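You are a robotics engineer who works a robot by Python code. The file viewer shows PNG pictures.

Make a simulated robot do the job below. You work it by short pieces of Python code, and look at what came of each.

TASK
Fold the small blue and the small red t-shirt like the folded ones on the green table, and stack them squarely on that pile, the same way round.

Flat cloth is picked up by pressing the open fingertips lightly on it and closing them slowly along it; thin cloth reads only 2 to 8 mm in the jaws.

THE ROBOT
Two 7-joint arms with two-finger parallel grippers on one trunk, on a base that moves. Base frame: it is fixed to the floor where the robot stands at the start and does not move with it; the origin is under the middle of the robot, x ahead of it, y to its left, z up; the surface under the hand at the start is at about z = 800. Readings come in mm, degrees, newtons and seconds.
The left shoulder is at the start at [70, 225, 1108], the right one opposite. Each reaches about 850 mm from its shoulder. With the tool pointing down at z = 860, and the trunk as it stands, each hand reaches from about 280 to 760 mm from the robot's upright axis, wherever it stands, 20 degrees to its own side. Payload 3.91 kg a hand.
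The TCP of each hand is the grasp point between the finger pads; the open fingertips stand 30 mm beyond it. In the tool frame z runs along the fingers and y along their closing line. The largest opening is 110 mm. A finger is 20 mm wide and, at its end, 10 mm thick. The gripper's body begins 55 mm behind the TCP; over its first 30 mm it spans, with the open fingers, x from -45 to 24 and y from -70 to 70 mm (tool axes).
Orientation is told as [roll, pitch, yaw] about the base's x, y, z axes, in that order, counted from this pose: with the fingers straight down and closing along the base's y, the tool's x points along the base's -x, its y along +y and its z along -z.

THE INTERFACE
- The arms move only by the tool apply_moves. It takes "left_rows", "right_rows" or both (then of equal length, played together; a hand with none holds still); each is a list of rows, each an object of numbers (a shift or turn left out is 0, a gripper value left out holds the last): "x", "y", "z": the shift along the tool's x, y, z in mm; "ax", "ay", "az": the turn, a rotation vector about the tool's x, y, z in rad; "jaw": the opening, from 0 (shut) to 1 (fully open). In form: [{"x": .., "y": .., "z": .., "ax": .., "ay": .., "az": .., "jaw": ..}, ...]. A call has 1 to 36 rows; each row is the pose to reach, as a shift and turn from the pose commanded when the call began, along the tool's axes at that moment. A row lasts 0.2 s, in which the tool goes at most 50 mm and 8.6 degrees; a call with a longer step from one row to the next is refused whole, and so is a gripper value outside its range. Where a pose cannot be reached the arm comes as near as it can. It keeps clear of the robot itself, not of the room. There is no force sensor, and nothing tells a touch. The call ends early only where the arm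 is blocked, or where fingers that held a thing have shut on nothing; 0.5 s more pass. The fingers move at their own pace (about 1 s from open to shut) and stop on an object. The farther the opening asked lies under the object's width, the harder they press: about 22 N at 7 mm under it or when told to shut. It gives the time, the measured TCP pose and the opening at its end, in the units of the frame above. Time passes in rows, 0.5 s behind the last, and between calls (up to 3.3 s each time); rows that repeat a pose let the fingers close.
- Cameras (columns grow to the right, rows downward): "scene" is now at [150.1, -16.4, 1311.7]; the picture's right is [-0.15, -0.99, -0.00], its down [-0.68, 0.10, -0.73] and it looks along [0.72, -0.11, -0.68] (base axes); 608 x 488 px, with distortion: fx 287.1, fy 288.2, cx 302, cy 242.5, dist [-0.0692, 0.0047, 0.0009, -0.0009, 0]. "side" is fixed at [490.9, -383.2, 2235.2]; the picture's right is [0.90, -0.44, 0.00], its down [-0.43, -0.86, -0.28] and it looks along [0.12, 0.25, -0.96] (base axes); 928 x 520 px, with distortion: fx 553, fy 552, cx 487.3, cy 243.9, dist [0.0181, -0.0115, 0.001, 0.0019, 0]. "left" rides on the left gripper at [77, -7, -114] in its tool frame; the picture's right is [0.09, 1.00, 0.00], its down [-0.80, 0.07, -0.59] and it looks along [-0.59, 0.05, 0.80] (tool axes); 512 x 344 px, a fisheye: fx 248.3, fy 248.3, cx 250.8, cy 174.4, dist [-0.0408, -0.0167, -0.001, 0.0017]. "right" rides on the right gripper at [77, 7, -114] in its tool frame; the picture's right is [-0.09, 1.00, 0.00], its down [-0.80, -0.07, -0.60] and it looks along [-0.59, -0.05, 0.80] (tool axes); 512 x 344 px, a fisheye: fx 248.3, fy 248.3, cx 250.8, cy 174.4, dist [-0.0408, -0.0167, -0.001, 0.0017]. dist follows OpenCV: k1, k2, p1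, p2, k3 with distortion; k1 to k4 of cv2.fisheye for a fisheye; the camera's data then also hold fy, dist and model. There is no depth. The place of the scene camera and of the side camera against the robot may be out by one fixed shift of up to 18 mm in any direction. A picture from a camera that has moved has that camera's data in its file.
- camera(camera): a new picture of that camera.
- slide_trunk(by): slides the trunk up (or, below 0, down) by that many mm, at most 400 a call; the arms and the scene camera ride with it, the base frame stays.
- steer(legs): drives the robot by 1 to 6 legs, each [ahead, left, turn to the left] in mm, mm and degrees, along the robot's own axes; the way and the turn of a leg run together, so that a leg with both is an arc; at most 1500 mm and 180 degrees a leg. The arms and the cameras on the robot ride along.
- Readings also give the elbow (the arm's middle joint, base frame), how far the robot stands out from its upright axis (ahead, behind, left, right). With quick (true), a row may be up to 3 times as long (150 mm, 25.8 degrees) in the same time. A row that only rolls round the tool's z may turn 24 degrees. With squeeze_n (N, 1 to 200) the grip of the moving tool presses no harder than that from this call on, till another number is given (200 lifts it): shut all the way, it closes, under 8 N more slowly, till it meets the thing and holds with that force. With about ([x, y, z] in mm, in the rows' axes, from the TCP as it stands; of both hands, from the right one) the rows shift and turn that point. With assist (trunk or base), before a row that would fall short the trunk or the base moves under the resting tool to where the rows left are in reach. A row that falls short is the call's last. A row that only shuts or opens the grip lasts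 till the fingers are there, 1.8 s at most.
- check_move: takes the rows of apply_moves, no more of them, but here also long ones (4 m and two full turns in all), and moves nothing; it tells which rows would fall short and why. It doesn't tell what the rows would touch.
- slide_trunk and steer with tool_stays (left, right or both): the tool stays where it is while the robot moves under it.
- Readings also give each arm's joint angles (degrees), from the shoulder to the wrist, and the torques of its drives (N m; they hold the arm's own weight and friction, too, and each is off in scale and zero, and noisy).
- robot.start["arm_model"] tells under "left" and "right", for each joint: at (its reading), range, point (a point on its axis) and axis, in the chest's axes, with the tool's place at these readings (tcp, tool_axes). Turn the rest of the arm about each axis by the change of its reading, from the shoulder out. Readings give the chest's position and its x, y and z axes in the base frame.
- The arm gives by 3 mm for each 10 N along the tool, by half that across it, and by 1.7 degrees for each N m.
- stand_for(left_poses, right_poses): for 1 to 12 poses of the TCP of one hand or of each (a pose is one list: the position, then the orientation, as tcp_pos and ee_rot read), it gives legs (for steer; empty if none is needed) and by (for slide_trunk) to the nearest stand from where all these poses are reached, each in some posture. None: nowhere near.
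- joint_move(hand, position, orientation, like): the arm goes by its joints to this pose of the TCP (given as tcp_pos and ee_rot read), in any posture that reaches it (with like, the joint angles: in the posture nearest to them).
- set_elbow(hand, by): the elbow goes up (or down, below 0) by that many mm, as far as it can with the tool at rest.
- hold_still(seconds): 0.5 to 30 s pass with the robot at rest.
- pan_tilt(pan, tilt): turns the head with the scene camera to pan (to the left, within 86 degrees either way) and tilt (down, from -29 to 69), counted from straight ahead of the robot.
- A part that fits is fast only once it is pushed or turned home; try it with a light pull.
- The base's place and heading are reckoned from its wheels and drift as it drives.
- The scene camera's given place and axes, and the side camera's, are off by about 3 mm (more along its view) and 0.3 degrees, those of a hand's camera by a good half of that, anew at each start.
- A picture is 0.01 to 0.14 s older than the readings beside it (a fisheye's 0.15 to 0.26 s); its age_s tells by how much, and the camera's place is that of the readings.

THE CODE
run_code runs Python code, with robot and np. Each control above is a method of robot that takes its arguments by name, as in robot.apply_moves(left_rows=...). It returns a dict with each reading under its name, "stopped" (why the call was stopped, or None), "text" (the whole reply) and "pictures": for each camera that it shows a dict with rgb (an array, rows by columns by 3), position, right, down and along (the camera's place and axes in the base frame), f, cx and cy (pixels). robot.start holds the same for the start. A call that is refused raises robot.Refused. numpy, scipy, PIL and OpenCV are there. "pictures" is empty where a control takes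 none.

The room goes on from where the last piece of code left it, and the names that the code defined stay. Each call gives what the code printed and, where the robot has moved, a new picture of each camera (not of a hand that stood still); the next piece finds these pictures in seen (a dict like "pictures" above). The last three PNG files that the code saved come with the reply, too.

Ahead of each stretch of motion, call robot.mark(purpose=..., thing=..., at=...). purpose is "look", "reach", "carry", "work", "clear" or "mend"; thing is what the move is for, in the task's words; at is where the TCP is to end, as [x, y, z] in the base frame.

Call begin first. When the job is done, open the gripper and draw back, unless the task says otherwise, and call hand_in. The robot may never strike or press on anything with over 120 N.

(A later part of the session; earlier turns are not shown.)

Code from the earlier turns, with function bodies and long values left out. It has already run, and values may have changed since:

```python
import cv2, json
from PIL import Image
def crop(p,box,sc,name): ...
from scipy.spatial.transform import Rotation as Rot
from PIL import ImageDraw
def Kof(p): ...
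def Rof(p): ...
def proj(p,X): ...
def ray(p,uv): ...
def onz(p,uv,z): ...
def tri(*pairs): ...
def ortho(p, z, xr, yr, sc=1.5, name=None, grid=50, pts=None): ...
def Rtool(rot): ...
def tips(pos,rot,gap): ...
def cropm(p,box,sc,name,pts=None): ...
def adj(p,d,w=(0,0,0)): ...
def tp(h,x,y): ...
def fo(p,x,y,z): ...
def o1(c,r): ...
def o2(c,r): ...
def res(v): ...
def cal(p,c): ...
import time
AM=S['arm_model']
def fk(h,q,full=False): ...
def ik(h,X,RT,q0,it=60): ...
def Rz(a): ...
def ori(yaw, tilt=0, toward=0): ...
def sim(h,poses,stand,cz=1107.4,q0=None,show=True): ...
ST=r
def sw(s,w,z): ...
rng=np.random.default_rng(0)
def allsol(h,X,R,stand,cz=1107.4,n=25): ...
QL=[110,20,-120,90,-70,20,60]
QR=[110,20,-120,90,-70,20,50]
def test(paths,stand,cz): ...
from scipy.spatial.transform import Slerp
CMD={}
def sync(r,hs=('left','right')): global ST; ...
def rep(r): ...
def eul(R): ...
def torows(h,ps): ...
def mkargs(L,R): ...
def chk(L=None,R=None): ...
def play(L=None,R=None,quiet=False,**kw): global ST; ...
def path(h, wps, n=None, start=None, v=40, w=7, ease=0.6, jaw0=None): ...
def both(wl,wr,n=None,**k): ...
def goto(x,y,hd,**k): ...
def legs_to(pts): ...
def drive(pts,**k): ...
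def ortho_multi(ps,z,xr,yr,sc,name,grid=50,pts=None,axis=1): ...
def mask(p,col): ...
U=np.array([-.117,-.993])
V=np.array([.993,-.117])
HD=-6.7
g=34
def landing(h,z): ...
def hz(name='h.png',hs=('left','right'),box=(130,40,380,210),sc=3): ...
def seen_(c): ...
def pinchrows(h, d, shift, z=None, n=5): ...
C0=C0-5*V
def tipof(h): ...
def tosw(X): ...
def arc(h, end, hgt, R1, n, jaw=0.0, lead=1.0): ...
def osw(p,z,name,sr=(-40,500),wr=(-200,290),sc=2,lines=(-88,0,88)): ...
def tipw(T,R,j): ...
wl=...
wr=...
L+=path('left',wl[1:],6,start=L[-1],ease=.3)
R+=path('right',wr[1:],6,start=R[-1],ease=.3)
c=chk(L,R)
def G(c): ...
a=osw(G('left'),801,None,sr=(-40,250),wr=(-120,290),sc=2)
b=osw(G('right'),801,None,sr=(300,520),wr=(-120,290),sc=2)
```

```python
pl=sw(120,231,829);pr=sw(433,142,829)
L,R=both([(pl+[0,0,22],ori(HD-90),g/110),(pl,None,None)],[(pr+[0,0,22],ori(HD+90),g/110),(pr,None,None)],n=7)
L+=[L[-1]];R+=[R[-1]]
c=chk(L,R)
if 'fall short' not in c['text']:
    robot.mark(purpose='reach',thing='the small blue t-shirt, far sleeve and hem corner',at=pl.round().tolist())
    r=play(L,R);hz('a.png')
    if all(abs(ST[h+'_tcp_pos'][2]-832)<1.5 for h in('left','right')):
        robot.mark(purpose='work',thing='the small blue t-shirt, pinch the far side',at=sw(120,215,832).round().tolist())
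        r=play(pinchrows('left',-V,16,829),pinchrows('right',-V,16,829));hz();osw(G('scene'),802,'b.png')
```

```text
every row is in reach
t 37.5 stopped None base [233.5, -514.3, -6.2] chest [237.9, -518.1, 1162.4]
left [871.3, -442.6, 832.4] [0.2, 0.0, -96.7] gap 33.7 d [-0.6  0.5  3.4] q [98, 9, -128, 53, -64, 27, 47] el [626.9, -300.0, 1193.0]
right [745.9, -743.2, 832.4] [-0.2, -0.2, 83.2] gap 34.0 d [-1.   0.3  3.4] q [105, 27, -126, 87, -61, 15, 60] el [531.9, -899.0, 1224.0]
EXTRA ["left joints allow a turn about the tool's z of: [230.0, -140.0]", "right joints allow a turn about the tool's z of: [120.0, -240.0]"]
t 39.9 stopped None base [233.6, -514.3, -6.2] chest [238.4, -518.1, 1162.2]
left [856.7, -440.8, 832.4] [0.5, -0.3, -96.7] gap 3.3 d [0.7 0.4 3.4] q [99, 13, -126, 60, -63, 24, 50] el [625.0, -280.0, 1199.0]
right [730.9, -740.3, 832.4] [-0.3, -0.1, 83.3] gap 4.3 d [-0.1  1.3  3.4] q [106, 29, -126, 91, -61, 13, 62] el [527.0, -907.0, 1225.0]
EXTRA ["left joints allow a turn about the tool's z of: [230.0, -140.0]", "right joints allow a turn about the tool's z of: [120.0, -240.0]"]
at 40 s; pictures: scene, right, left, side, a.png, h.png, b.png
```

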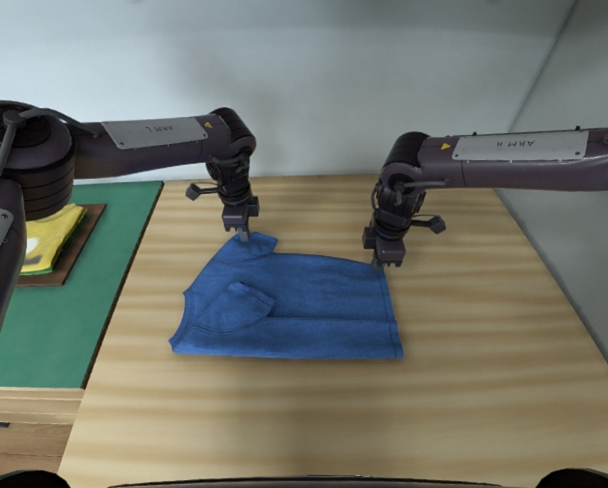

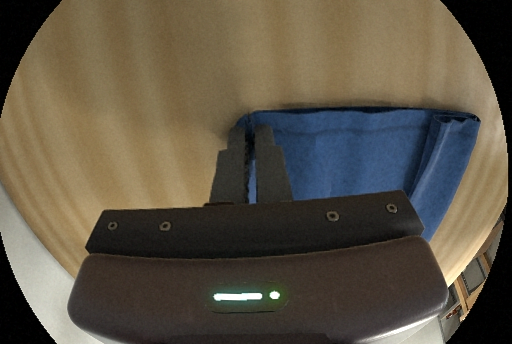

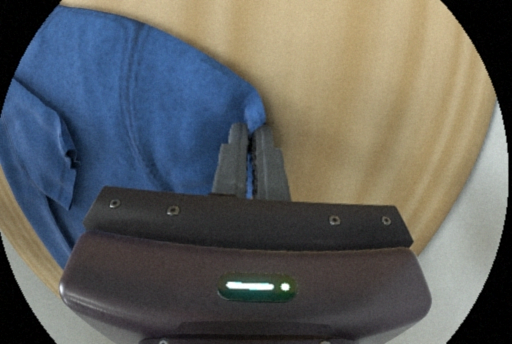

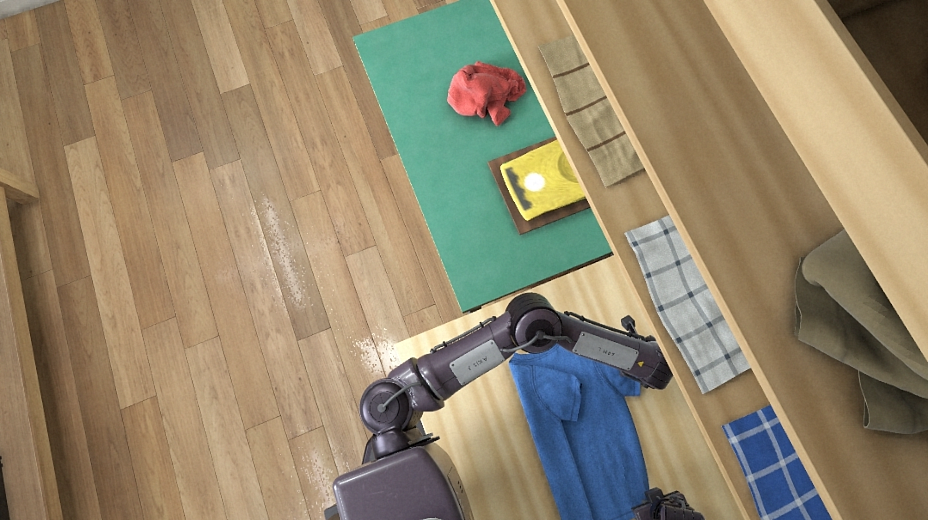

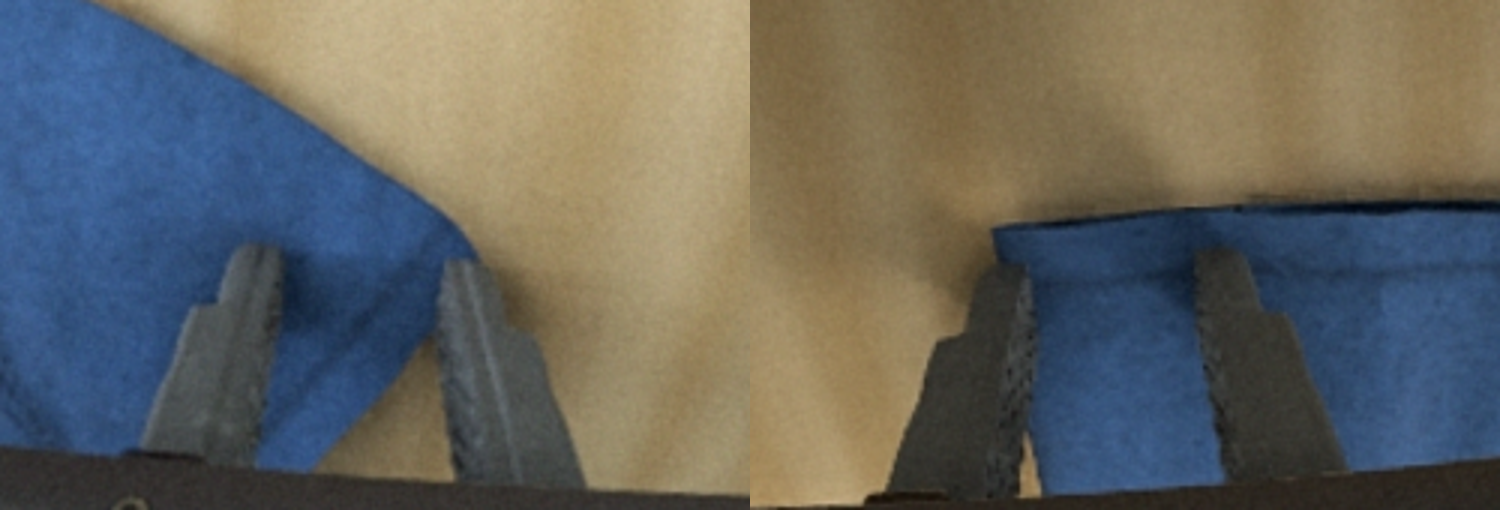

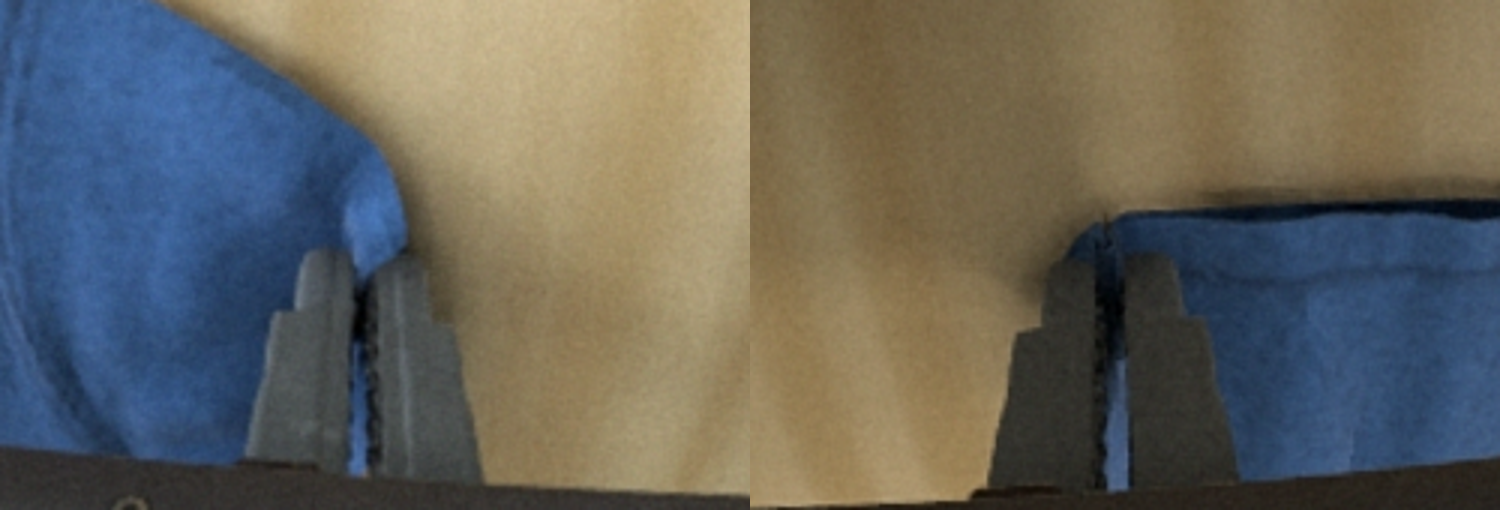

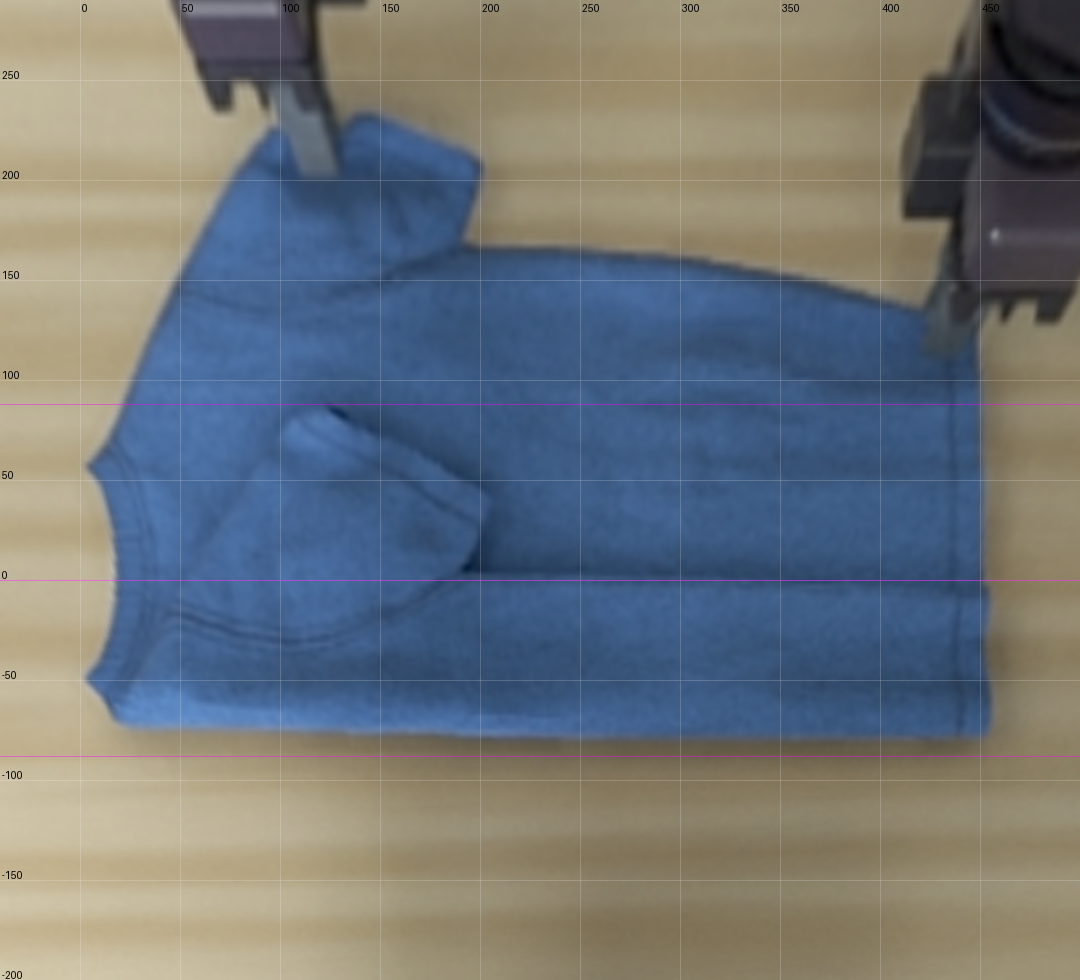

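```python
L=arc('left',sw(120,-28,826),98,ori(HD-90,38,HD),16);R=arc('right',sw(433,58,820),28,ori(HD+90,40,HD),16)
c=chk(L,R)
if 'fall short' not in c['text']:
    robot.mark(purpose='work',thing='the small blue t-shirt, fold the far side',at=L[-1][0].round().tolist())
    r=play(L,R);hz();osw(G('scene'),806,'a.png',wr=(-150,200))
    a=osw(G('left'),808,None,sr=(-40,250),wr=(-150,200),sc=2);b=osw(G('right'),805,None,sr=(300,520),wr=(-150,200),sc=2)
    Image.fromarray(np.concatenate([np.array(a),np.array(b)],1)).save('c.png')
```

```text
every row is in reach
t 43.6 stopped None base [233.6, -514.3, -6.2] chest [237.8, -518.2, 1162.5]
left [596.0, -409.8, 849.6] [38.0, -0.1, -96.7] gap 3.3 d [-0.3  0.8 -0. ] q [97, 31, -124, 143, -82, -56, 116] el [606.0, -189.0, 1184.0]
right [643.2, -731.7, 843.9] [-40.2, -0.1, 83.2] gap 4.0 d [-1.1 -0.3  0.9] q [100, 49, -126, 133, -53, -53, 73] el [464.0, -984.0, 1187.0]
EXTRA ["left joints allow a turn about the tool's z of: [300.0, -60.0]", "right joints allow a turn about the tool's z of: [110.0, -260.0]"]
at 44 s; pictures: scene, right, left, side, h.png, a.png, c.png
```

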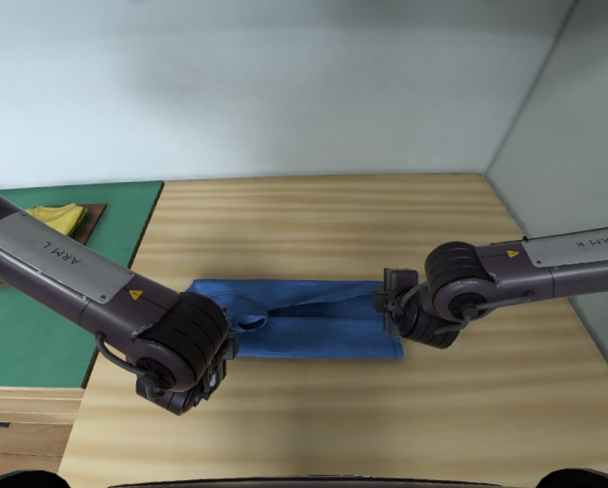

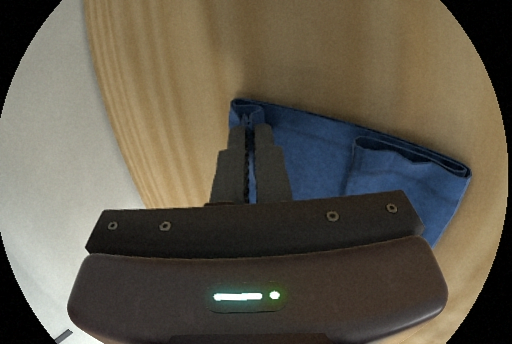

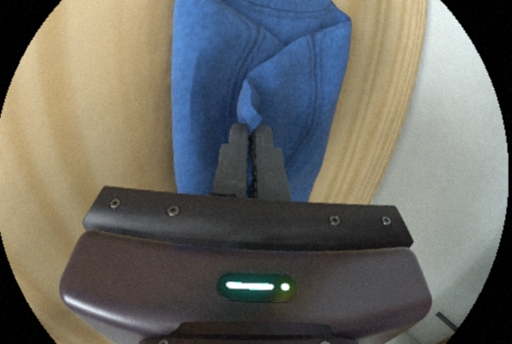

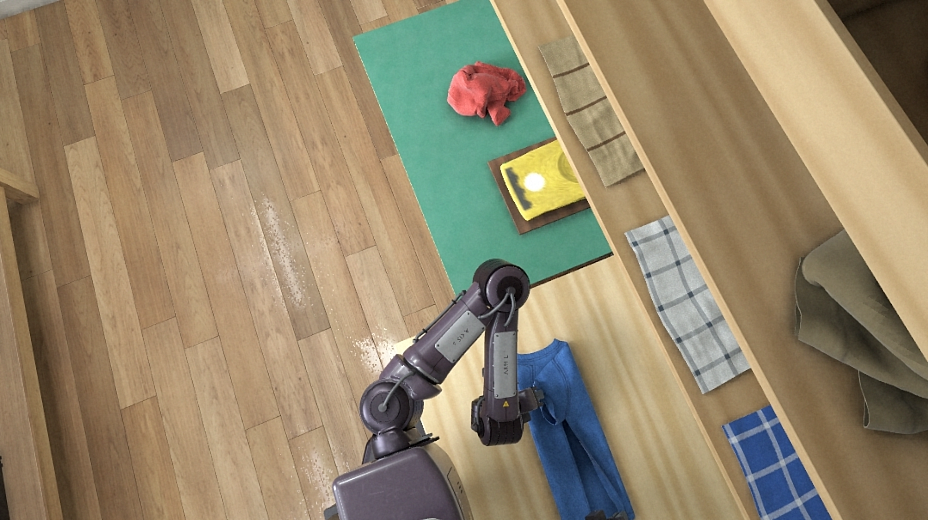

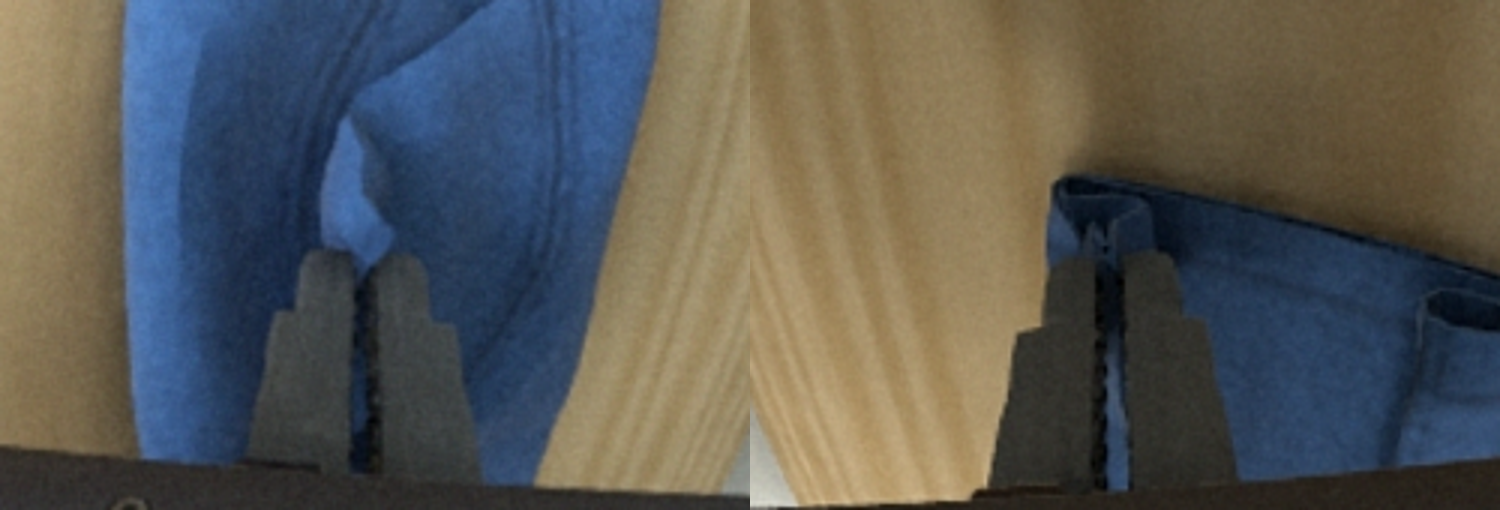

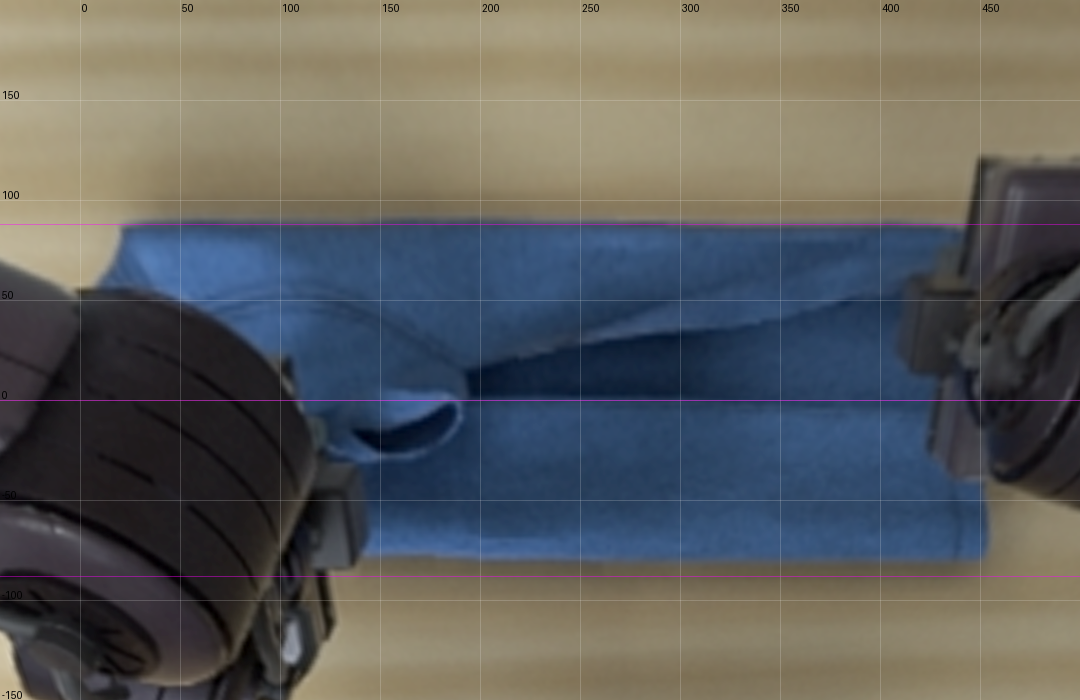

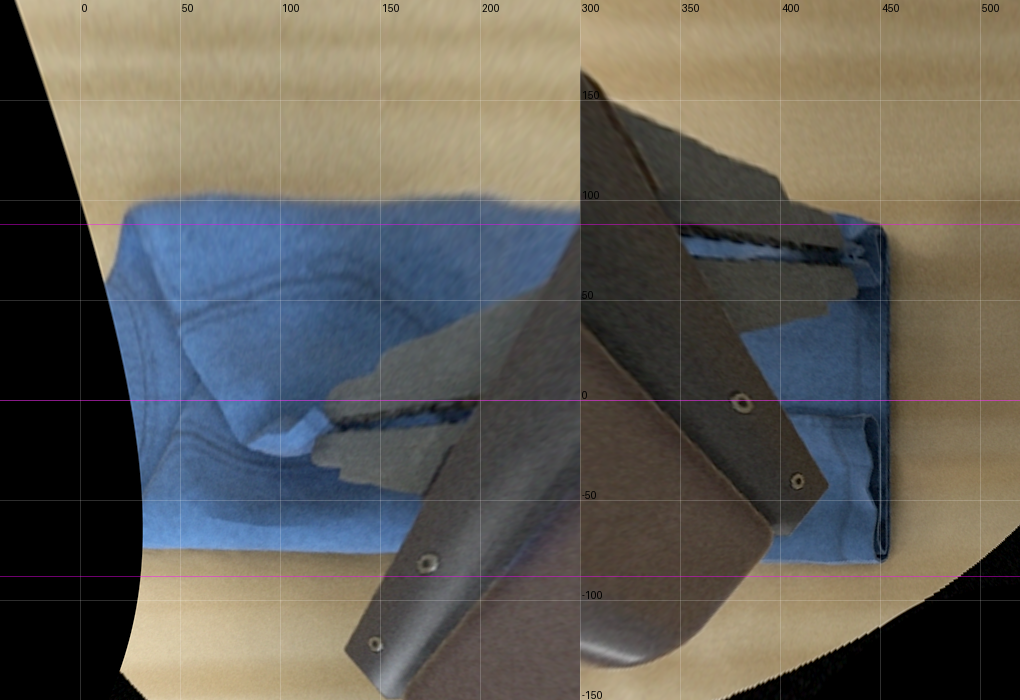

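```python
wl=[tipw(sw(120,-46,828),ori(HD-90,18,HD),.4),tipw(sw(120,-75,826),ori(HD-90,5,HD),.4),tipw(sw(150,-80,900),ori(HD-90),.35)]
wr=[tipw(sw(433,40,821),ori(HD+90,20,HD),.4),tipw(sw(433,-2,817),ori(HD+90,6,HD),.4),tipw(sw(440,-30,890),ori(HD+90),.35)]
L=path('left',wl[:1],3,ease=0);R=path('right',wr[:1],3,ease=0)
L=[(X,Rr,.4) for X,Rr,j in L];R=[(X,Rr,.4) for X,Rr,j in R]
L=[(CMD['left'][0],CMD['left'][1],.12)]+L;R=[(CMD['right'][0],CMD['right'][1],.12)]+R
L+=path('left',wl[1:],7,start=L[-1],ease=.3);R+=path('right',wr[1:],7,start=R[-1],ease=.3)
c=chk(L,R)
if 'fall short' not in c['text']:
    robot.mark(purpose='clear',thing='the small blue t-shirt',at=L[-1][0].round().tolist())
    r=play(L,R);osw(G('scene'),808,'a.png',wr=(-150,200));hz(box=(60,0,440,210),sc=2)
```

```text
every row is in reach
t 47.0 stopped None base [233.6, -514.3, -6.2] chest [238.1, -518.0, 1162.5]
left [558.9, -435.7, 930.0] [0.0, -0.1, -96.7] gap 39.3 d [-0.6  0.8  0. ] q [119, 37, -111, 138, -71, 13, 98] el [566.0, -159.0, 1278.0]
right [574.7, -729.9, 920.4] [0.0, -0.1, 83.3] gap 38.0 d [-0.6  0.4  0.4] q [120, 48, -118, 131, -73, 11, 81] el [446.1, -978.0, 1261.0]
EXTRA ["left joints allow a turn about the tool's z of: [270.0, -70.0]", "right joints allow a turn about the tool's z of: [90.0, -260.0]"]
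at 47 s; pictures: scene, right, left, side, a.png, h.png
```

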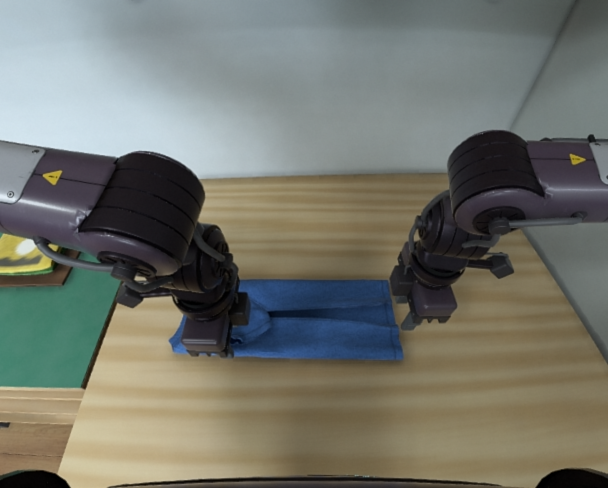

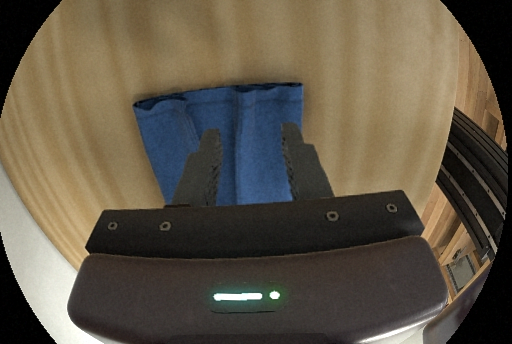

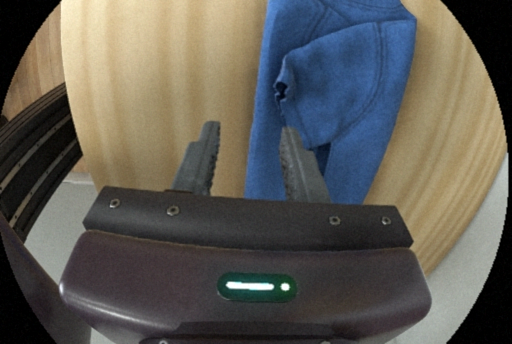

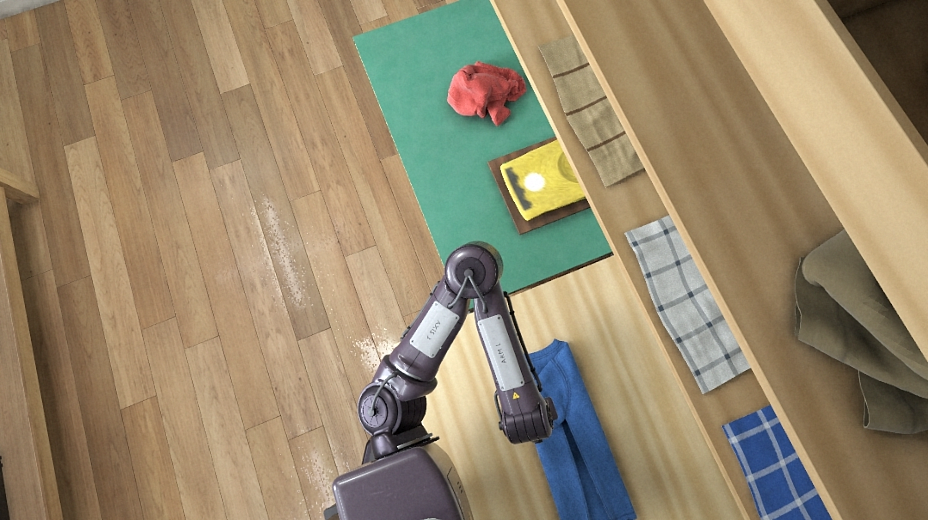

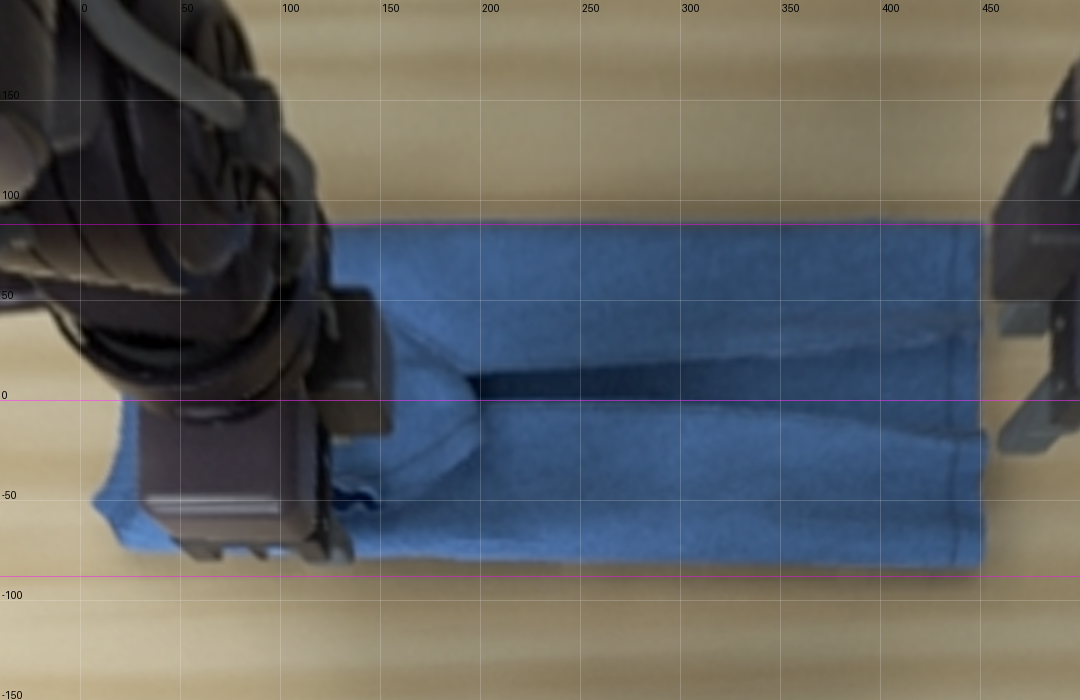

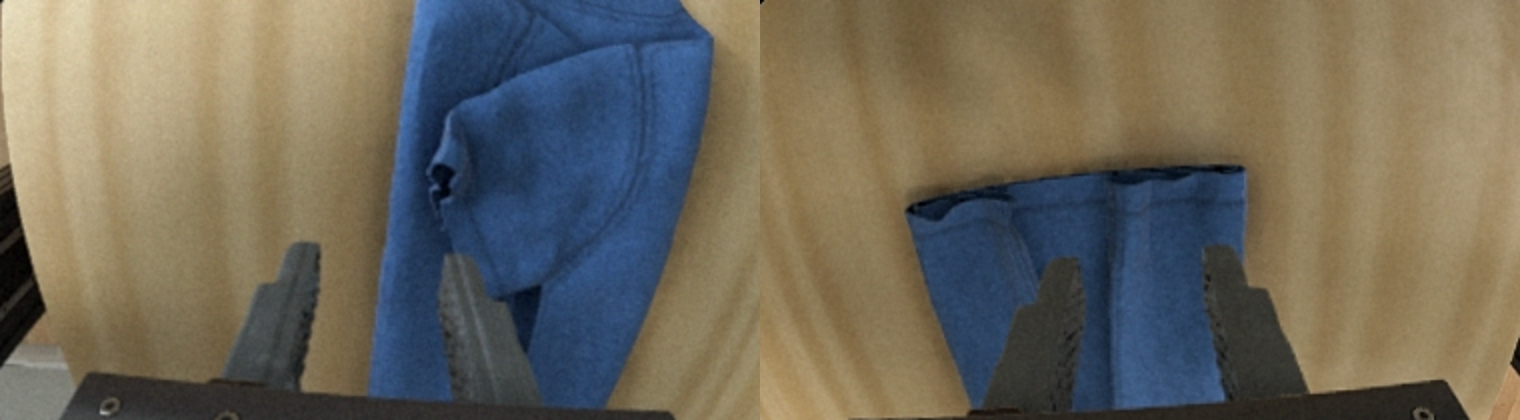

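```python
def body(h,q,stand,cz):
    Rb=Rz(stand[2]);c=np.array([stand[0],stand[1],cz])+Rb@np.array([3.5,-3.3,0])
    x,R,ax,pt=fk(h,q,True);B=[]
    def seg(a,b,r,n):
        for t in np.linspace(0,1,n):B.append(np.r_[a+(b-a)*t,r])
    seg(pt[1],pt[3],55,6);seg(pt[3],pt[4],50,7);seg(pt[4],pt[5],55,2);seg(pt[5],pt[6],48,2)
    for y in(-45,0,45):
        B.append(np.r_[x+R@[-10,y,-85],36])
    B.append(np.r_[x+R@[80,0,-118],28]);seg(x+R@[0,0,-50],x+R@[0,0,20],15,3)
    B=np.array(B);B[:,:3]=c+B[:,:3]@Rb.T;return B
def sim2(PL,PR,stand,cz,show=False,ql=None,qr=None):
    ql=ql or QL;qr=qr or QR;o=[]
    for a,b in zip(PL,PR):
        ql,e1=sim('left',[a[:2]],stand,cz,ql,False);qr,e2=sim('right',[b[:2]],stand,cz,qr,False)
        A,B=body('left',ql,stand,cz),body('right',qr,stand,cz)
        d=(np.linalg.norm(A[:,None,:3]-B[None,:,:3],axis=2)-A[:,None,3]-B[None,:,3]).min()
        o.append((int(e1[0][0]+5*e1[0][1]),int(e2[0][0]+5*e2[0][1]),int(d)))
        if show:print(ql.round(),qr.round(),o[-1],'ymin',min((A[:,1]-A[:,3]).min(),(B[:,1]-B[:,3]).min()).round())
    return o
def ori2(yaw,ts,tw):
    # ts: fingers point toward +s (hem), tw: fingers point toward +w
    return Rot.from_rotvec(np.cross([0,0,-1.],np.r_[U,0])*np.radians(ts)).as_matrix()@ori(yaw,tw,HD)
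PL=[tipw(sw(429,64,804),ori2(HD-180,0,-8),0),tipw(sw(230,64,950),ori2(HD-180,10,-8),0),tipw(sw(45,64,825),ori2(HD-180,30,-8),0),tipw(sw(205,64,808),ori2(HD-180,0,-8),0)]
PR=[tipw(sw(429,-58,804),ori2(HD,0,10),0),tipw(sw(230,-56,950),ori2(HD,10,10),0),tipw(sw(45,-54,825),ori2(HD,30,10),0),tipw(sw(205,-56,808),ori2(HD,0,10),0)]
for st in[(233,-514,-6),(233,-450,-6),(233,-450,-20),(200,-450,-20),(233,-480,-30),(200,-420,-30)]:
    print(st,sim2(PL,PR,st,1162,ql=[110,20,-120,90,-70,20,-30],qr=[110,20,-120,90,-70,20,150]))
```

```text
(233, -514, -6) [(22, 0, 42), (0, 127, -18), (0, 208, 31), (0, 91, 4)]
(233, -450, -6) [(84, 0, 38), (0, 115, -11), (0, 161, 20), (0, 73, 11)]
(233, -450, -20) [(0, 0, 33), (0, 68, 22), (0, 209, 54), (0, 35, 37)]
(200, -450, -20) [(7, 0, 22), (0, 40, 35), (0, 208, 71), (0, 10, 44)]
(233, -480, -30) [(0, 0, 58), (0, 38, 40), (0, 280, 87), (0, 9, 58)]
(200, -420, -30) [(0, 0, 39), (0, 0, 64), (0, 229, 92), (0, 0, 64)]
at 47 s; pictures: none, as the robot has not moved
```

```python
LEG=np.array([368,-172])
def ok(st): return np.hypot(st[0]-LEG[0],st[1]-LEG[1])
t0=time.time()
for st in[(200,-440,-20),(200,-440,-30),(150,-390,-25),(150,-390,-35),(100,-330,-25),(100,-330,-35),(150,-390,-10),(200,-440,-5)]:
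  o=[]
  for ts in(0,15):
    PL=[tipw(sw(429,64,804),ori2(HD-180,-10,-8),0),tipw(sw(45,64,825),ori2(HD-180,ts,-8),0)]
    PR=[tipw(sw(429,-58,804),ori2(HD,0,15),0),tipw(sw(45,-54,825),ori2(HD,ts,25),0)]
    o.append(sim2(PL,PR,st,1120,ql=[110,20,-120,90,-70,20,-30],qr=[110,20,-120,90,-70,20,150]))
  print(st,round(ok(st)),o)
print(time.time()-t0)
print(allsol('right',*tipw(sw(45,-54,825),ori2(HD,15,25),0)[:2],(200,-440,-10),1120,n=20) and '')
```

```text
(200, -440, -20) 316 [[(67, 0, 30), (0, 62, 60)], [(67, 0, 30), (0, 121, 62)]]
(200, -440, -30) 316 [[(1, 0, 17), (0, 80, 79)], [(1, 0, 17), (0, 157, 74)]]
(150, -390, -25) 308 [[(93, 0, 21), (0, 12, 79)], [(93, 0, 21), (0, 90, 94)]]
(150, -390, -35) 308 [[(66, 0, 11), (0, 63, 101)], [(66, 0, 11), (0, 135, 108)]]
(100, -330, -25) 311 [[(173, 0, 26), (0, 0, 54)], [(173, 0, 26), (0, 43, 79)]]
(100, -330, -35) 311 [[(165, 0, -14), (0, 35, 96)], [(165, 0, -14), (0, 93, 110)]]
(150, -390, -10) 308 [[(194, 0, 5), (0, 55, 30)], [(194, 0, 5), (0, 63, 31)]]
(200, -440, -5) 316 [[(155, 0, 28), (0, 115, 26)], [(155, 0, 28), (0, 122, 18)]]
1.0431842803955078
[]
at 47 s; pictures: none, as the robot has not moved
```

```python
t0=time.time();out=[]
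for cz in(1160,1240,1320):
 for st in[(233,-514,-6),(250,-480,-6),(250,-480,-15),(250,-480,-25),(220,-450,-15),(220,-450,-25),(180,-410,-25),(280,-500,-15),(300,-500,-25),(300,-500,-10)]:
    PL=[tipw(sw(429,64,804),ori2(HD-180,0,0),0),tipw(sw(230,64,930),ori2(HD-180,0,0),0),tipw(sw(45,64,825),ori2(HD-180,15,-8),0)]
    PR=[tipw(sw(429,-58,804),ori2(HD,0,20),0),tipw(sw(230,-56,930),ori2(HD,0,30),0),tipw(sw(45,-54,825),ori2(HD,10,30),0)]
    print(cz,st,round(ok(st)),sim2(PL,PR,st,cz,ql=[110,20,-120,90,-70,20,-30],qr=[110,20,-120,90,-70,20,150]))
```

```text
1160 (233, -514, -6) 368 [(2, 9, 58), (0, 174, 21), (0, 135, 60)]
1160 (250, -480, -6) 330 [(30, 0, 63), (0, 170, 33), (0, 149, 49)]
1160 (250, -480, -15) 330 [(0, 0, 47), (0, 148, 28), (0, 135, 60)]
1160 (250, -480, -25) 330 [(0, 0, 57), (0, 117, 32), (0, 145, 85)]
1160 (220, -450, -15) 315 [(14, 0, 65), (0, 113, 38), (0, 108, 58)]
1160 (220, -450, -25) 315 [(0, 0, 58), (0, 83, 46), (0, 115, 84)]
1160 (180, -410, -25) 303 [(5, 0, 38), (0, 36, 68), (0, 76, 90)]
1160 (280, -500, -15) 340 [(0, 5, 42), (0, 177, 26), (0, 156, 68)]
1160 (300, -500, -25) 335 [(0, 0, 53), (0, 162, 23), (0, 170, 81)]
1160 (300, -500, -10) 335 [(0, 27, 22), (0, 201, 46), (0, 171, 64)]
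1240 (233, -514, -6) 368 [(10, 0, 58), (0, 132, 60), (0, 81, 84)]
1240 (250, -480, -6) 330 [(37, 0, 61), (0, 128, 65), (0, 83, 81)]
1240 (250, -480, -15) 330 [(0, 0, 58), (0, 111, 59), (0, 85, 86)]
1240 (250, -480, -25) 330 [(0, 0, 65), (0, 86, 56), (0, 118, 110)]
1240 (220, -450, -15) 315 [(34, 0, 73), (72, 82, -17), (16, 61, -85)]
1240 (220, -450, -25) 315 [(0, 0, 68), (0, 56, 64), (0, 96, 109)]
1240 (180, -410, -25) 303 [(20, 0, 44), (0, 13, 81), (0, 0, 94)]
1240 (280, -500, -15) 340 [(0, 0, 54), (0, 134, 63), (0, 102, 90)]
1240 (300, -500, -25) 335 [(0, 0, 61), (0, 123, 58), (0, 128, 108)]
1240 (300, -500, -10) 335 [(0, 0, 55), (0, 150, 74), (0, 0, 94)]
1320 (233, -514, -6) 368 [(5, 0, 68), (0, 75, 9), (0, 0, -78)]
1320 (250, -480, -6) 330 [(33, 0, 58), (0, 0, -15), (0, 0, -75)]
1320 (250, -480, -15) 330 [(0, 0, 69), (0, 59, 66), (0, 0, 94)]
1320 (250, -480, -25) 330 [(0, 0, 69), (0, 39, 73), (0, 15, 97)]
1320 (220, -450, -15) 315 [(23, 0, 64), (0, 36, 5), (0, 0, -70)]
1320 (220, -450, -25) 315 [(0, 0, 69), (0, 13, 82), (0, 0, 94)]
1320 (180, -410, -25) 303 [(43, 0, 53), (0, 0, 86), (0, 0, 94)]
1320 (280, -500, -15) 340 [(0, 0, 69), (0, 0, 87), (0, 0, 94)]
1320 (300, -500, -25) 335 [(0, 0, 69), (0, 0, 87), (0, 20, 96)]
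1320 (300, -500, -10) 335 [(0, 0, 69), (0, 0, 87), (0, 0, 94)]
at 47 s; pictures: none, as the robot has not moved
```

```python
def lerp_poses(ws,n):
    o=[]
    for a,b in zip(ws[:-1],ws[1:]):
        sl=Slerp([0,1],Rot.from_matrix([a[1],b[1]]))
        for t in np.arange(n)/n:o.append((a[0]+(b[0]-a[0])*t,sl(t).as_matrix(),0))
    return o+[ws[-1]]
PL=[tipw(sw(429,64,804),ori2(HD-180,0,-3),0),tipw(sw(230,64,930),ori2(HD-180,0,-3),0),tipw(sw(45,64,825),ori2(HD-180,20,-8),0)]
PR=[tipw(sw(429,-58,804),ori2(HD,0,12),0),tipw(sw(230,-56,930),ori2(HD,0,12),0),tipw(sw(45,-54,825),ori2(HD,20,12),0)]
for st,cz in[((233,-514,-6),1320),((250,-490,-15),1320),((250,-490,-20),1360),((280,-500,-15),1360)]:
    print(st,cz);sim2(lerp_poses(PL,3),lerp_poses(PR,3),st,cz,True,ql=[110,20,-120,90,-70,20,-30],qr=[110,20,-120,90,-70,20,150])
```

```text
(233, -514, -6) 1320
[ 38. -23. -37.  36. -45. -77. -94.] [  55.   51. -102.  115.  -53.  -45.  143.] (17, 0, 49) ymin -1037.0
[ 29. -20. -23.  55. -58. -93. -93.] [ 53.  38. -90. 115. -76. -47. 162.] (0, 0, 39) ymin -989.0
[  16.  -18.  -18.   80.  -35. -107. -123.] [ 58.  26. -89. 112. -84. -43. 172.] (0, 27, 10) ymin -940.0
[  13.  -13.  -17.   94.  -19. -115. -144.] [ 63.  16. -88. 106. -84. -36. 172.] (0, 70, -11) ymin -894.0
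[   9.  -17.    2.   95.  -29. -111. -151.] [ 65.  -6. -96.  80. -84. -34. 172.] (0, 72, -63) ymin -802.0
[  14.  -21.   25.   89.  -46. -110. -156.] [  63.  -23. -101.   58.  -84.  -33.  172.] (0, 50, -81) ymin -802.0
[  24.  -18.   48.   76.  -62. -112. -156.] [ 24. -23. -77.  58.   9. -98.  64.] (0, 48, -78) ymin -802.0
(250, -490, -15) 1320
[ 52. -21. -55.  23. -67. -52. -60.] [  59.   46. -104.  112.  -53.  -42.  137.] (0, 0, 58) ymin -1025.0
[ 70.  -3. -96.  58. -76. -11. -21.] [ 56.  34. -93. 114. -74. -46. 155.] (0, 0, 44) ymin -982.0
[  84.   10. -109.   81.  -70.    1.  -10.] [ 63.  20. -95. 112. -84. -40. 172.] (0, 10, 34) ymin -928.0
[  94.   22. -114.   96.  -68.    4.   -8.] [ 68.  10. -93. 106. -84. -33. 172.] (0, 53, 19) ymin -884.0
[  85.   39. -110.  100.  -64.   -1.  -22.] [  67.  -11. -100.   82.  -84.  -32.  172.] (0, 57, 26) ymin -782.0
[  75.   52. -104.   98.  -59.    1.  -40.] [  61.  -23. -103.   67.  -84.  -36.  172.] (0, 59, 53) ymin -782.0
[ 65.  60. -99.  90. -55.   9. -56.] [ 21. -23. -84.  61.  11. -98.  61.] (0, 52, 78) ymin -782.0
(250, -490, -20) 1360
[  64.  -22. -116.   23.  -63.    6.  -25.] [  56.   38. -105.  103.  -47.  -41.  128.] (0, 0, 52) ymin -1010.0
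[  71.    2. -106.   61.  -67.   -6.  -17.] [ 46.  29. -88. 104. -68. -51. 138.] (0, 0, 49) ymin -971.0
[  78.   16. -108.   82.  -68.   -5.  -11.] [ 59.  14. -97. 103. -78. -44. 163.] (0, 0, 42) ymin -920.0
[  86.   29. -111.   97.  -68.   -3.  -10.] [ 64.   2. -96.  99. -84. -38. 172.] (0, 15, 37) ymin -863.0
[  76.   46. -106.   99.  -62.   -6.  -26.] [  62.  -18. -103.   76.  -84.  -37.  172.] (0, 14, 46) ymin -782.0
[  66.   57. -100.   96.  -55.   -2.  -43.] [ 20. -21. -74.  63. -33. -95.  92.] (0, 0, 63) ymin -782.0
[ 56.  63. -95.  87. -49.   8. -58.] [ 19. -23. -87.  58.   6. -92.  63.] (0, 75, 86) ymin -782.0
(280, -500, -15) 1360
[ 56. -22. -91.  24. -67. -20. -39.] [  51.   45. -106.  110.  -43.  -47.  129.] (0, 0, 60) ymin -1030.0
[ 65.  -1. -98.  61. -72. -16. -20.] [ 37.  35. -83. 111. -69. -58. 141.] (0, 0, 40) ymin -985.0
[  77.   12. -107.   83.  -69.   -7.  -10.] [ 54.  18. -95. 110. -84. -49. 172.] (0, 1, 33) ymin -925.0
[  86.   24. -112.   99.  -68.   -4.   -8.] [ 57.   9. -93. 105. -84. -44. 172.] (0, 47, 20) ymin -884.0
[  77.   41. -107.  102.  -62.   -8.  -24.] [ 56. -11. -99.  81. -84. -43. 172.] (0, 49, 20) ymin -792.0
[  66.   54. -101.   98.  -56.   -4.  -42.] [  51.  -23. -102.   64.  -84.  -47.  172.] (0, 54, 50) ymin -792.0
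[ 57.  61. -96.  89. -50.   6. -59.] [ 18. -23. -86.  57.   0. -94.  73.] (0, 55, 77) ymin -792.0
at 47 s; pictures: none, as the robot has not moved
```

```python
import copy
AM0=copy.deepcopy(AM)
def shrink(m):
    for h in AM: AM[h]['range']=[[a+m,b-m] for a,b in AM0[h]['range']]
shrink(3)
def mk(p):
    x,y,hd,cz,tl0,tl1,tr0,tr1,ry,ts=p
    PL=[tipw(sw(429,64,804),ori2(HD-180,0,tl0),0),tipw(sw(230,64,910),ori2(HD-180,0,(tl0+tl1)/2),0),tipw(sw(45,64,825),ori2(HD-180,ts,tl1),0)]
    PR=[tipw(sw(429,-58,804),ori2(HD+ry,0,tr0),0),tipw(sw(230,-56,910),ori2(HD+ry,0,(tr0+tr1)/2),0),tipw(sw(45,-54,825),ori2(HD+ry,ts,tr1),0)]
    return PL,PR
def cost(p,show=False):
    if ok(p[:2])<312: return 1e4
    PL,PR=mk(p)
    if show: PL,PR=lerp_poses(PL,2),lerp_poses(PR,2)
    o=np.array(sim2(PL,PR,p[:3],p[3],show,ql=[110,20,-120,90,-70,20,-30],qr=[110,20,-120,90,-70,20,150 if p[8]==0 else -20]))
    return o[:,:2].sum()+np.maximum(30-o[:,2],0).sum()*2-p[9]*1.0
best={};t0=time.time()
for ry in(0,180):
    p=np.array([190,-430,-27,1240,0,-8,12,12,ry,10.]);c=cost(p)
    for i in range(330):
        q=p+rng.normal(size=10)*np.array([15,15,3,20,3,4,3,4,0,3])*(rng.random(10)<.4)
        q[4]=np.clip(q[4],-10,10);q[5]=np.clip(q[5],-25,15);q[6]=np.clip(q[6],-5,15);q[7]=np.clip(q[7],-15,30);q[9]=np.clip(q[9],0,30);q[3]=np.clip(q[3],1050,1320)
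        d=cost(q)
        if d<=c:p,c=q,d
    best[ry]=p;print(ry,p.round(),c,time.time()-t0);cost(p,True)
shrink(0)
```

```text
0 [ 168. -434.  -24. 1275.   10.   13.   15.   29.    0.    7.] -6.677245688279511 26.856998443603516
[ 63. -17. -66.  22. -64. -44. -52.] [  72.   36. -103.  100.  -56.  -29.  130.] (0, 0, 31) ymin -968.0
[  82.    9. -103.   69.  -72.  -13.  -12.] [ 71.  23. -96. 104. -71. -36. 148.] (0, 0, 30) ymin -923.0
[  96.   27. -113.   94.  -69.   -7.   -6.] [ 81.   3. -99. 101. -78. -32. 169.] (0, 0, 32) ymin -842.0
[  85.   48. -107.  103.  -63.  -18.  -20.] [ 70. -16. -99.  80. -81. -44. 167.] (0, 0, 43) ymin -739.0
[ 71.  66. -99. 104. -52. -20. -40.] [ 31. -20. -87.  67.  -2. -85.  70.] (0, 0, 55) ymin -724.0
180 [ 245. -461.  -23. 1261.  -10.  -17.   15.   25.  180.    8.] -8.098706317008146 53.69913911819458
[  80.  -18. -121.   35.  -68.   26.  -15.] [  75.   41. -111.  117.  -57.  -35.  -39.] (0, 0, 35) ymin -1011.0
[  91.    8. -115.   73.  -67.   20.   -7.] [  87.   18. -114.  120.  -67.  -31.   -7.] (0, 0, 47) ymin -934.0
[ 102.   26. -118.   93.  -68.   23.   -8.] [ 104.   -7. -113.  116.  -67.  -17.   16.] (0, 0, 58) ymin -812.0
[  94.   45. -116.   98.  -69.   16.  -22.] [  81.  -20. -107.   94.  -81.  -31.    8.] (0, 22, 64) ymin -751.0
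[  84.   59. -112.   94.  -69.   14.  -41.] [  26.  -20.  -89.   75.   -9.  -95. -100.] (0, 0, 80) ymin -751.0
at 47 s; pictures: none, as the robot has not moved
```

```python
shrink(5)
def hemposes(ss,ry=0,tl=-4,tr=12):
    PL=[];PR=[]
    for s,z,ts in ss:
        PL.append(tipw(sw(s,64,z),ori2(HD-180,ts,tl),0));PR.append(tipw(sw(s,-56,z),ori2(HD+ry,ts,tr),0))
    return PL,PR
A1=[(429,804,0),(330,890,0),(250,910,0)];A2=[(250,910,0),(140,890,12),(45,825,20),(205,808,0)]
for nm,A,cands in(('S1',A1,[(x,y,hd) for x,y in((200,-440),(170,-440),(140,-480),(160,-410),(120,-440)) for hd in(-25,-33)]),('S2',A2,[(x,y,hd) for x,y in((60,-230),(75,-280),(100,-330)) for hd in(-15,-22,-30)])):
  for st in cands:
    print(nm,st,round(ok(st)),[sim2(*hemposes(A),st,cz,ql=[110,20,-120,90,-70,20,-30],qr=[110,20,-120,90,-70,20,150]) for cz in(1162,)],sim2(*hemposes(A,180,-8,18),st,1162,ql=[110,20,-120,90,-70,20,-30],qr=[110,20,-120,90,-70,20,-20]))
shrink(0)
```

```text
S1 (200, -440, -25) 316 [[(0, 0, 33), (0, 0, 48), (0, 39, 34)]] [(0, 0, 36), (0, 0, 36), (0, 0, 36)]
S1 (200, -440, -33) 316 [[(0, 0, 49), (0, 0, 59), (0, 12, 53)]] [(0, 0, 36), (0, 0, 36), (0, 0, 36)]
S1 (170, -440, -25) 333 [[(2, 0, 17), (0, 0, 45), (0, 16, 40)]] [(9, 0, 33), (0, 0, 36), (0, 0, 36)]
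S1 (170, -440, -33) 333 [[(0, 0, 44), (0, 0, 57), (0, 0, 60)]] [(0, 0, 36), (0, 0, 36), (0, 0, 36)]
S1 (140, -480, -25) 383 [[(0, 0, 20), (0, 0, 42), (0, 6, 39)]] [(0, 0, 36), (0, 0, 36), (0, 0, 36)]
S1 (140, -480, -33) 383 [[(0, 0, 45), (0, 0, 56), (0, 0, 57)]] [(0, 0, 36), (0, 0, 36), (0, 0, 36)]
S1 (160, -410, -25) 316 [[(35, 0, 23), (0, 0, 36), (0, 0, 44)]] [(41, 0, 27), (0, 0, 36), (0, 0, 36)]
S1 (160, -410, -33) 316 [[(0, 0, 25), (0, 0, 51), (0, 0, 56)]] [(0, 0, 36), (0, 0, 36), (0, 0, 36)]
S1 (120, -440, -25) 365 [[(23, 0, 5), (0, 0, 23), (0, 0, 33)]] [(35, 0, 21), (0, 0, 36), (0, 0, 36)]
S1 (120, -440, -33) 365 [[(0, 0, 14), (0, 0, 43), (0, 0, 48)]] [(1, 0, 32), (0, 0, 36), (0, 0, 36)]
S2 (60, -230, -15) 313 [[(152, 0, 1), (32, 0, -48), (0, 3, -46), (124, 0, 0)]] [(161, 0, 0), (50, 0, -32), (0, 0, -42), (136, 0, -12)]
S2 (60, -230, -22) 313 [[(109, 0, -15), (4, 0, -42), (0, 43, 16), (85, 0, -19)]] [(122, 0, -5), (32, 0, -8), (0, 25, 3), (100, 0, -7)]
S2 (60, -230, -30) 313 [[(103, 0, -29), (0, 0, -13), (0, 88, 79), (68, 0, -16)]] [(108, 0, -15), (0, 0, -5), (0, 67, 60), (91, 0, -10)]
S2 (75, -280, -15) 312 [[(100, 0, -2), (0, 0, -41), (0, 34, 4), (74, 0, -12)]] [(112, 0, 0), (17, 0, -32), (0, 22, -6), (88, 0, 1)]
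S2 (75, -280, -22) 312 [[(63, 0, -16), (0, 0, -9), (0, 74, 57), (53, 0, -19)]] [(78, 0, -1), (0, 0, -3), (0, 59, 52), (76, 0, -9)]
S2 (75, -280, -30) 312 [[(44, 0, -25), (0, 5, 21), (0, 118, 95), (10, 0, -17)]] [(62, 0, -1), (0, 0, 36), (0, 100, 63), (31, 0, 0)]
S2 (100, -330, -15) 311 [[(45, 0, -3), (0, 0, 1), (0, 66, 46), (20, 0, -24)]] [(58, 0, 11), (0, 0, 15), (0, 57, 46), (35, 0, 0)]
S2 (100, -330, -22) 311 [[(12, 0, -20), (0, 0, 23), (0, 104, 80), (0, 0, -9)]] [(30, 0, -1), (0, 0, 36), (0, 93, 51), (9, 0, -8)]
S2 (100, -330, -30) 311 [[(0, 0, 8), (0, 26, 53), (0, 148, 96), (0, 0, 24)]] [(0, 0, 18), (0, 10, 39), (0, 133, 65), (0, 0, 36)]
at 47 s; pictures: none, as the robot has not moved
```

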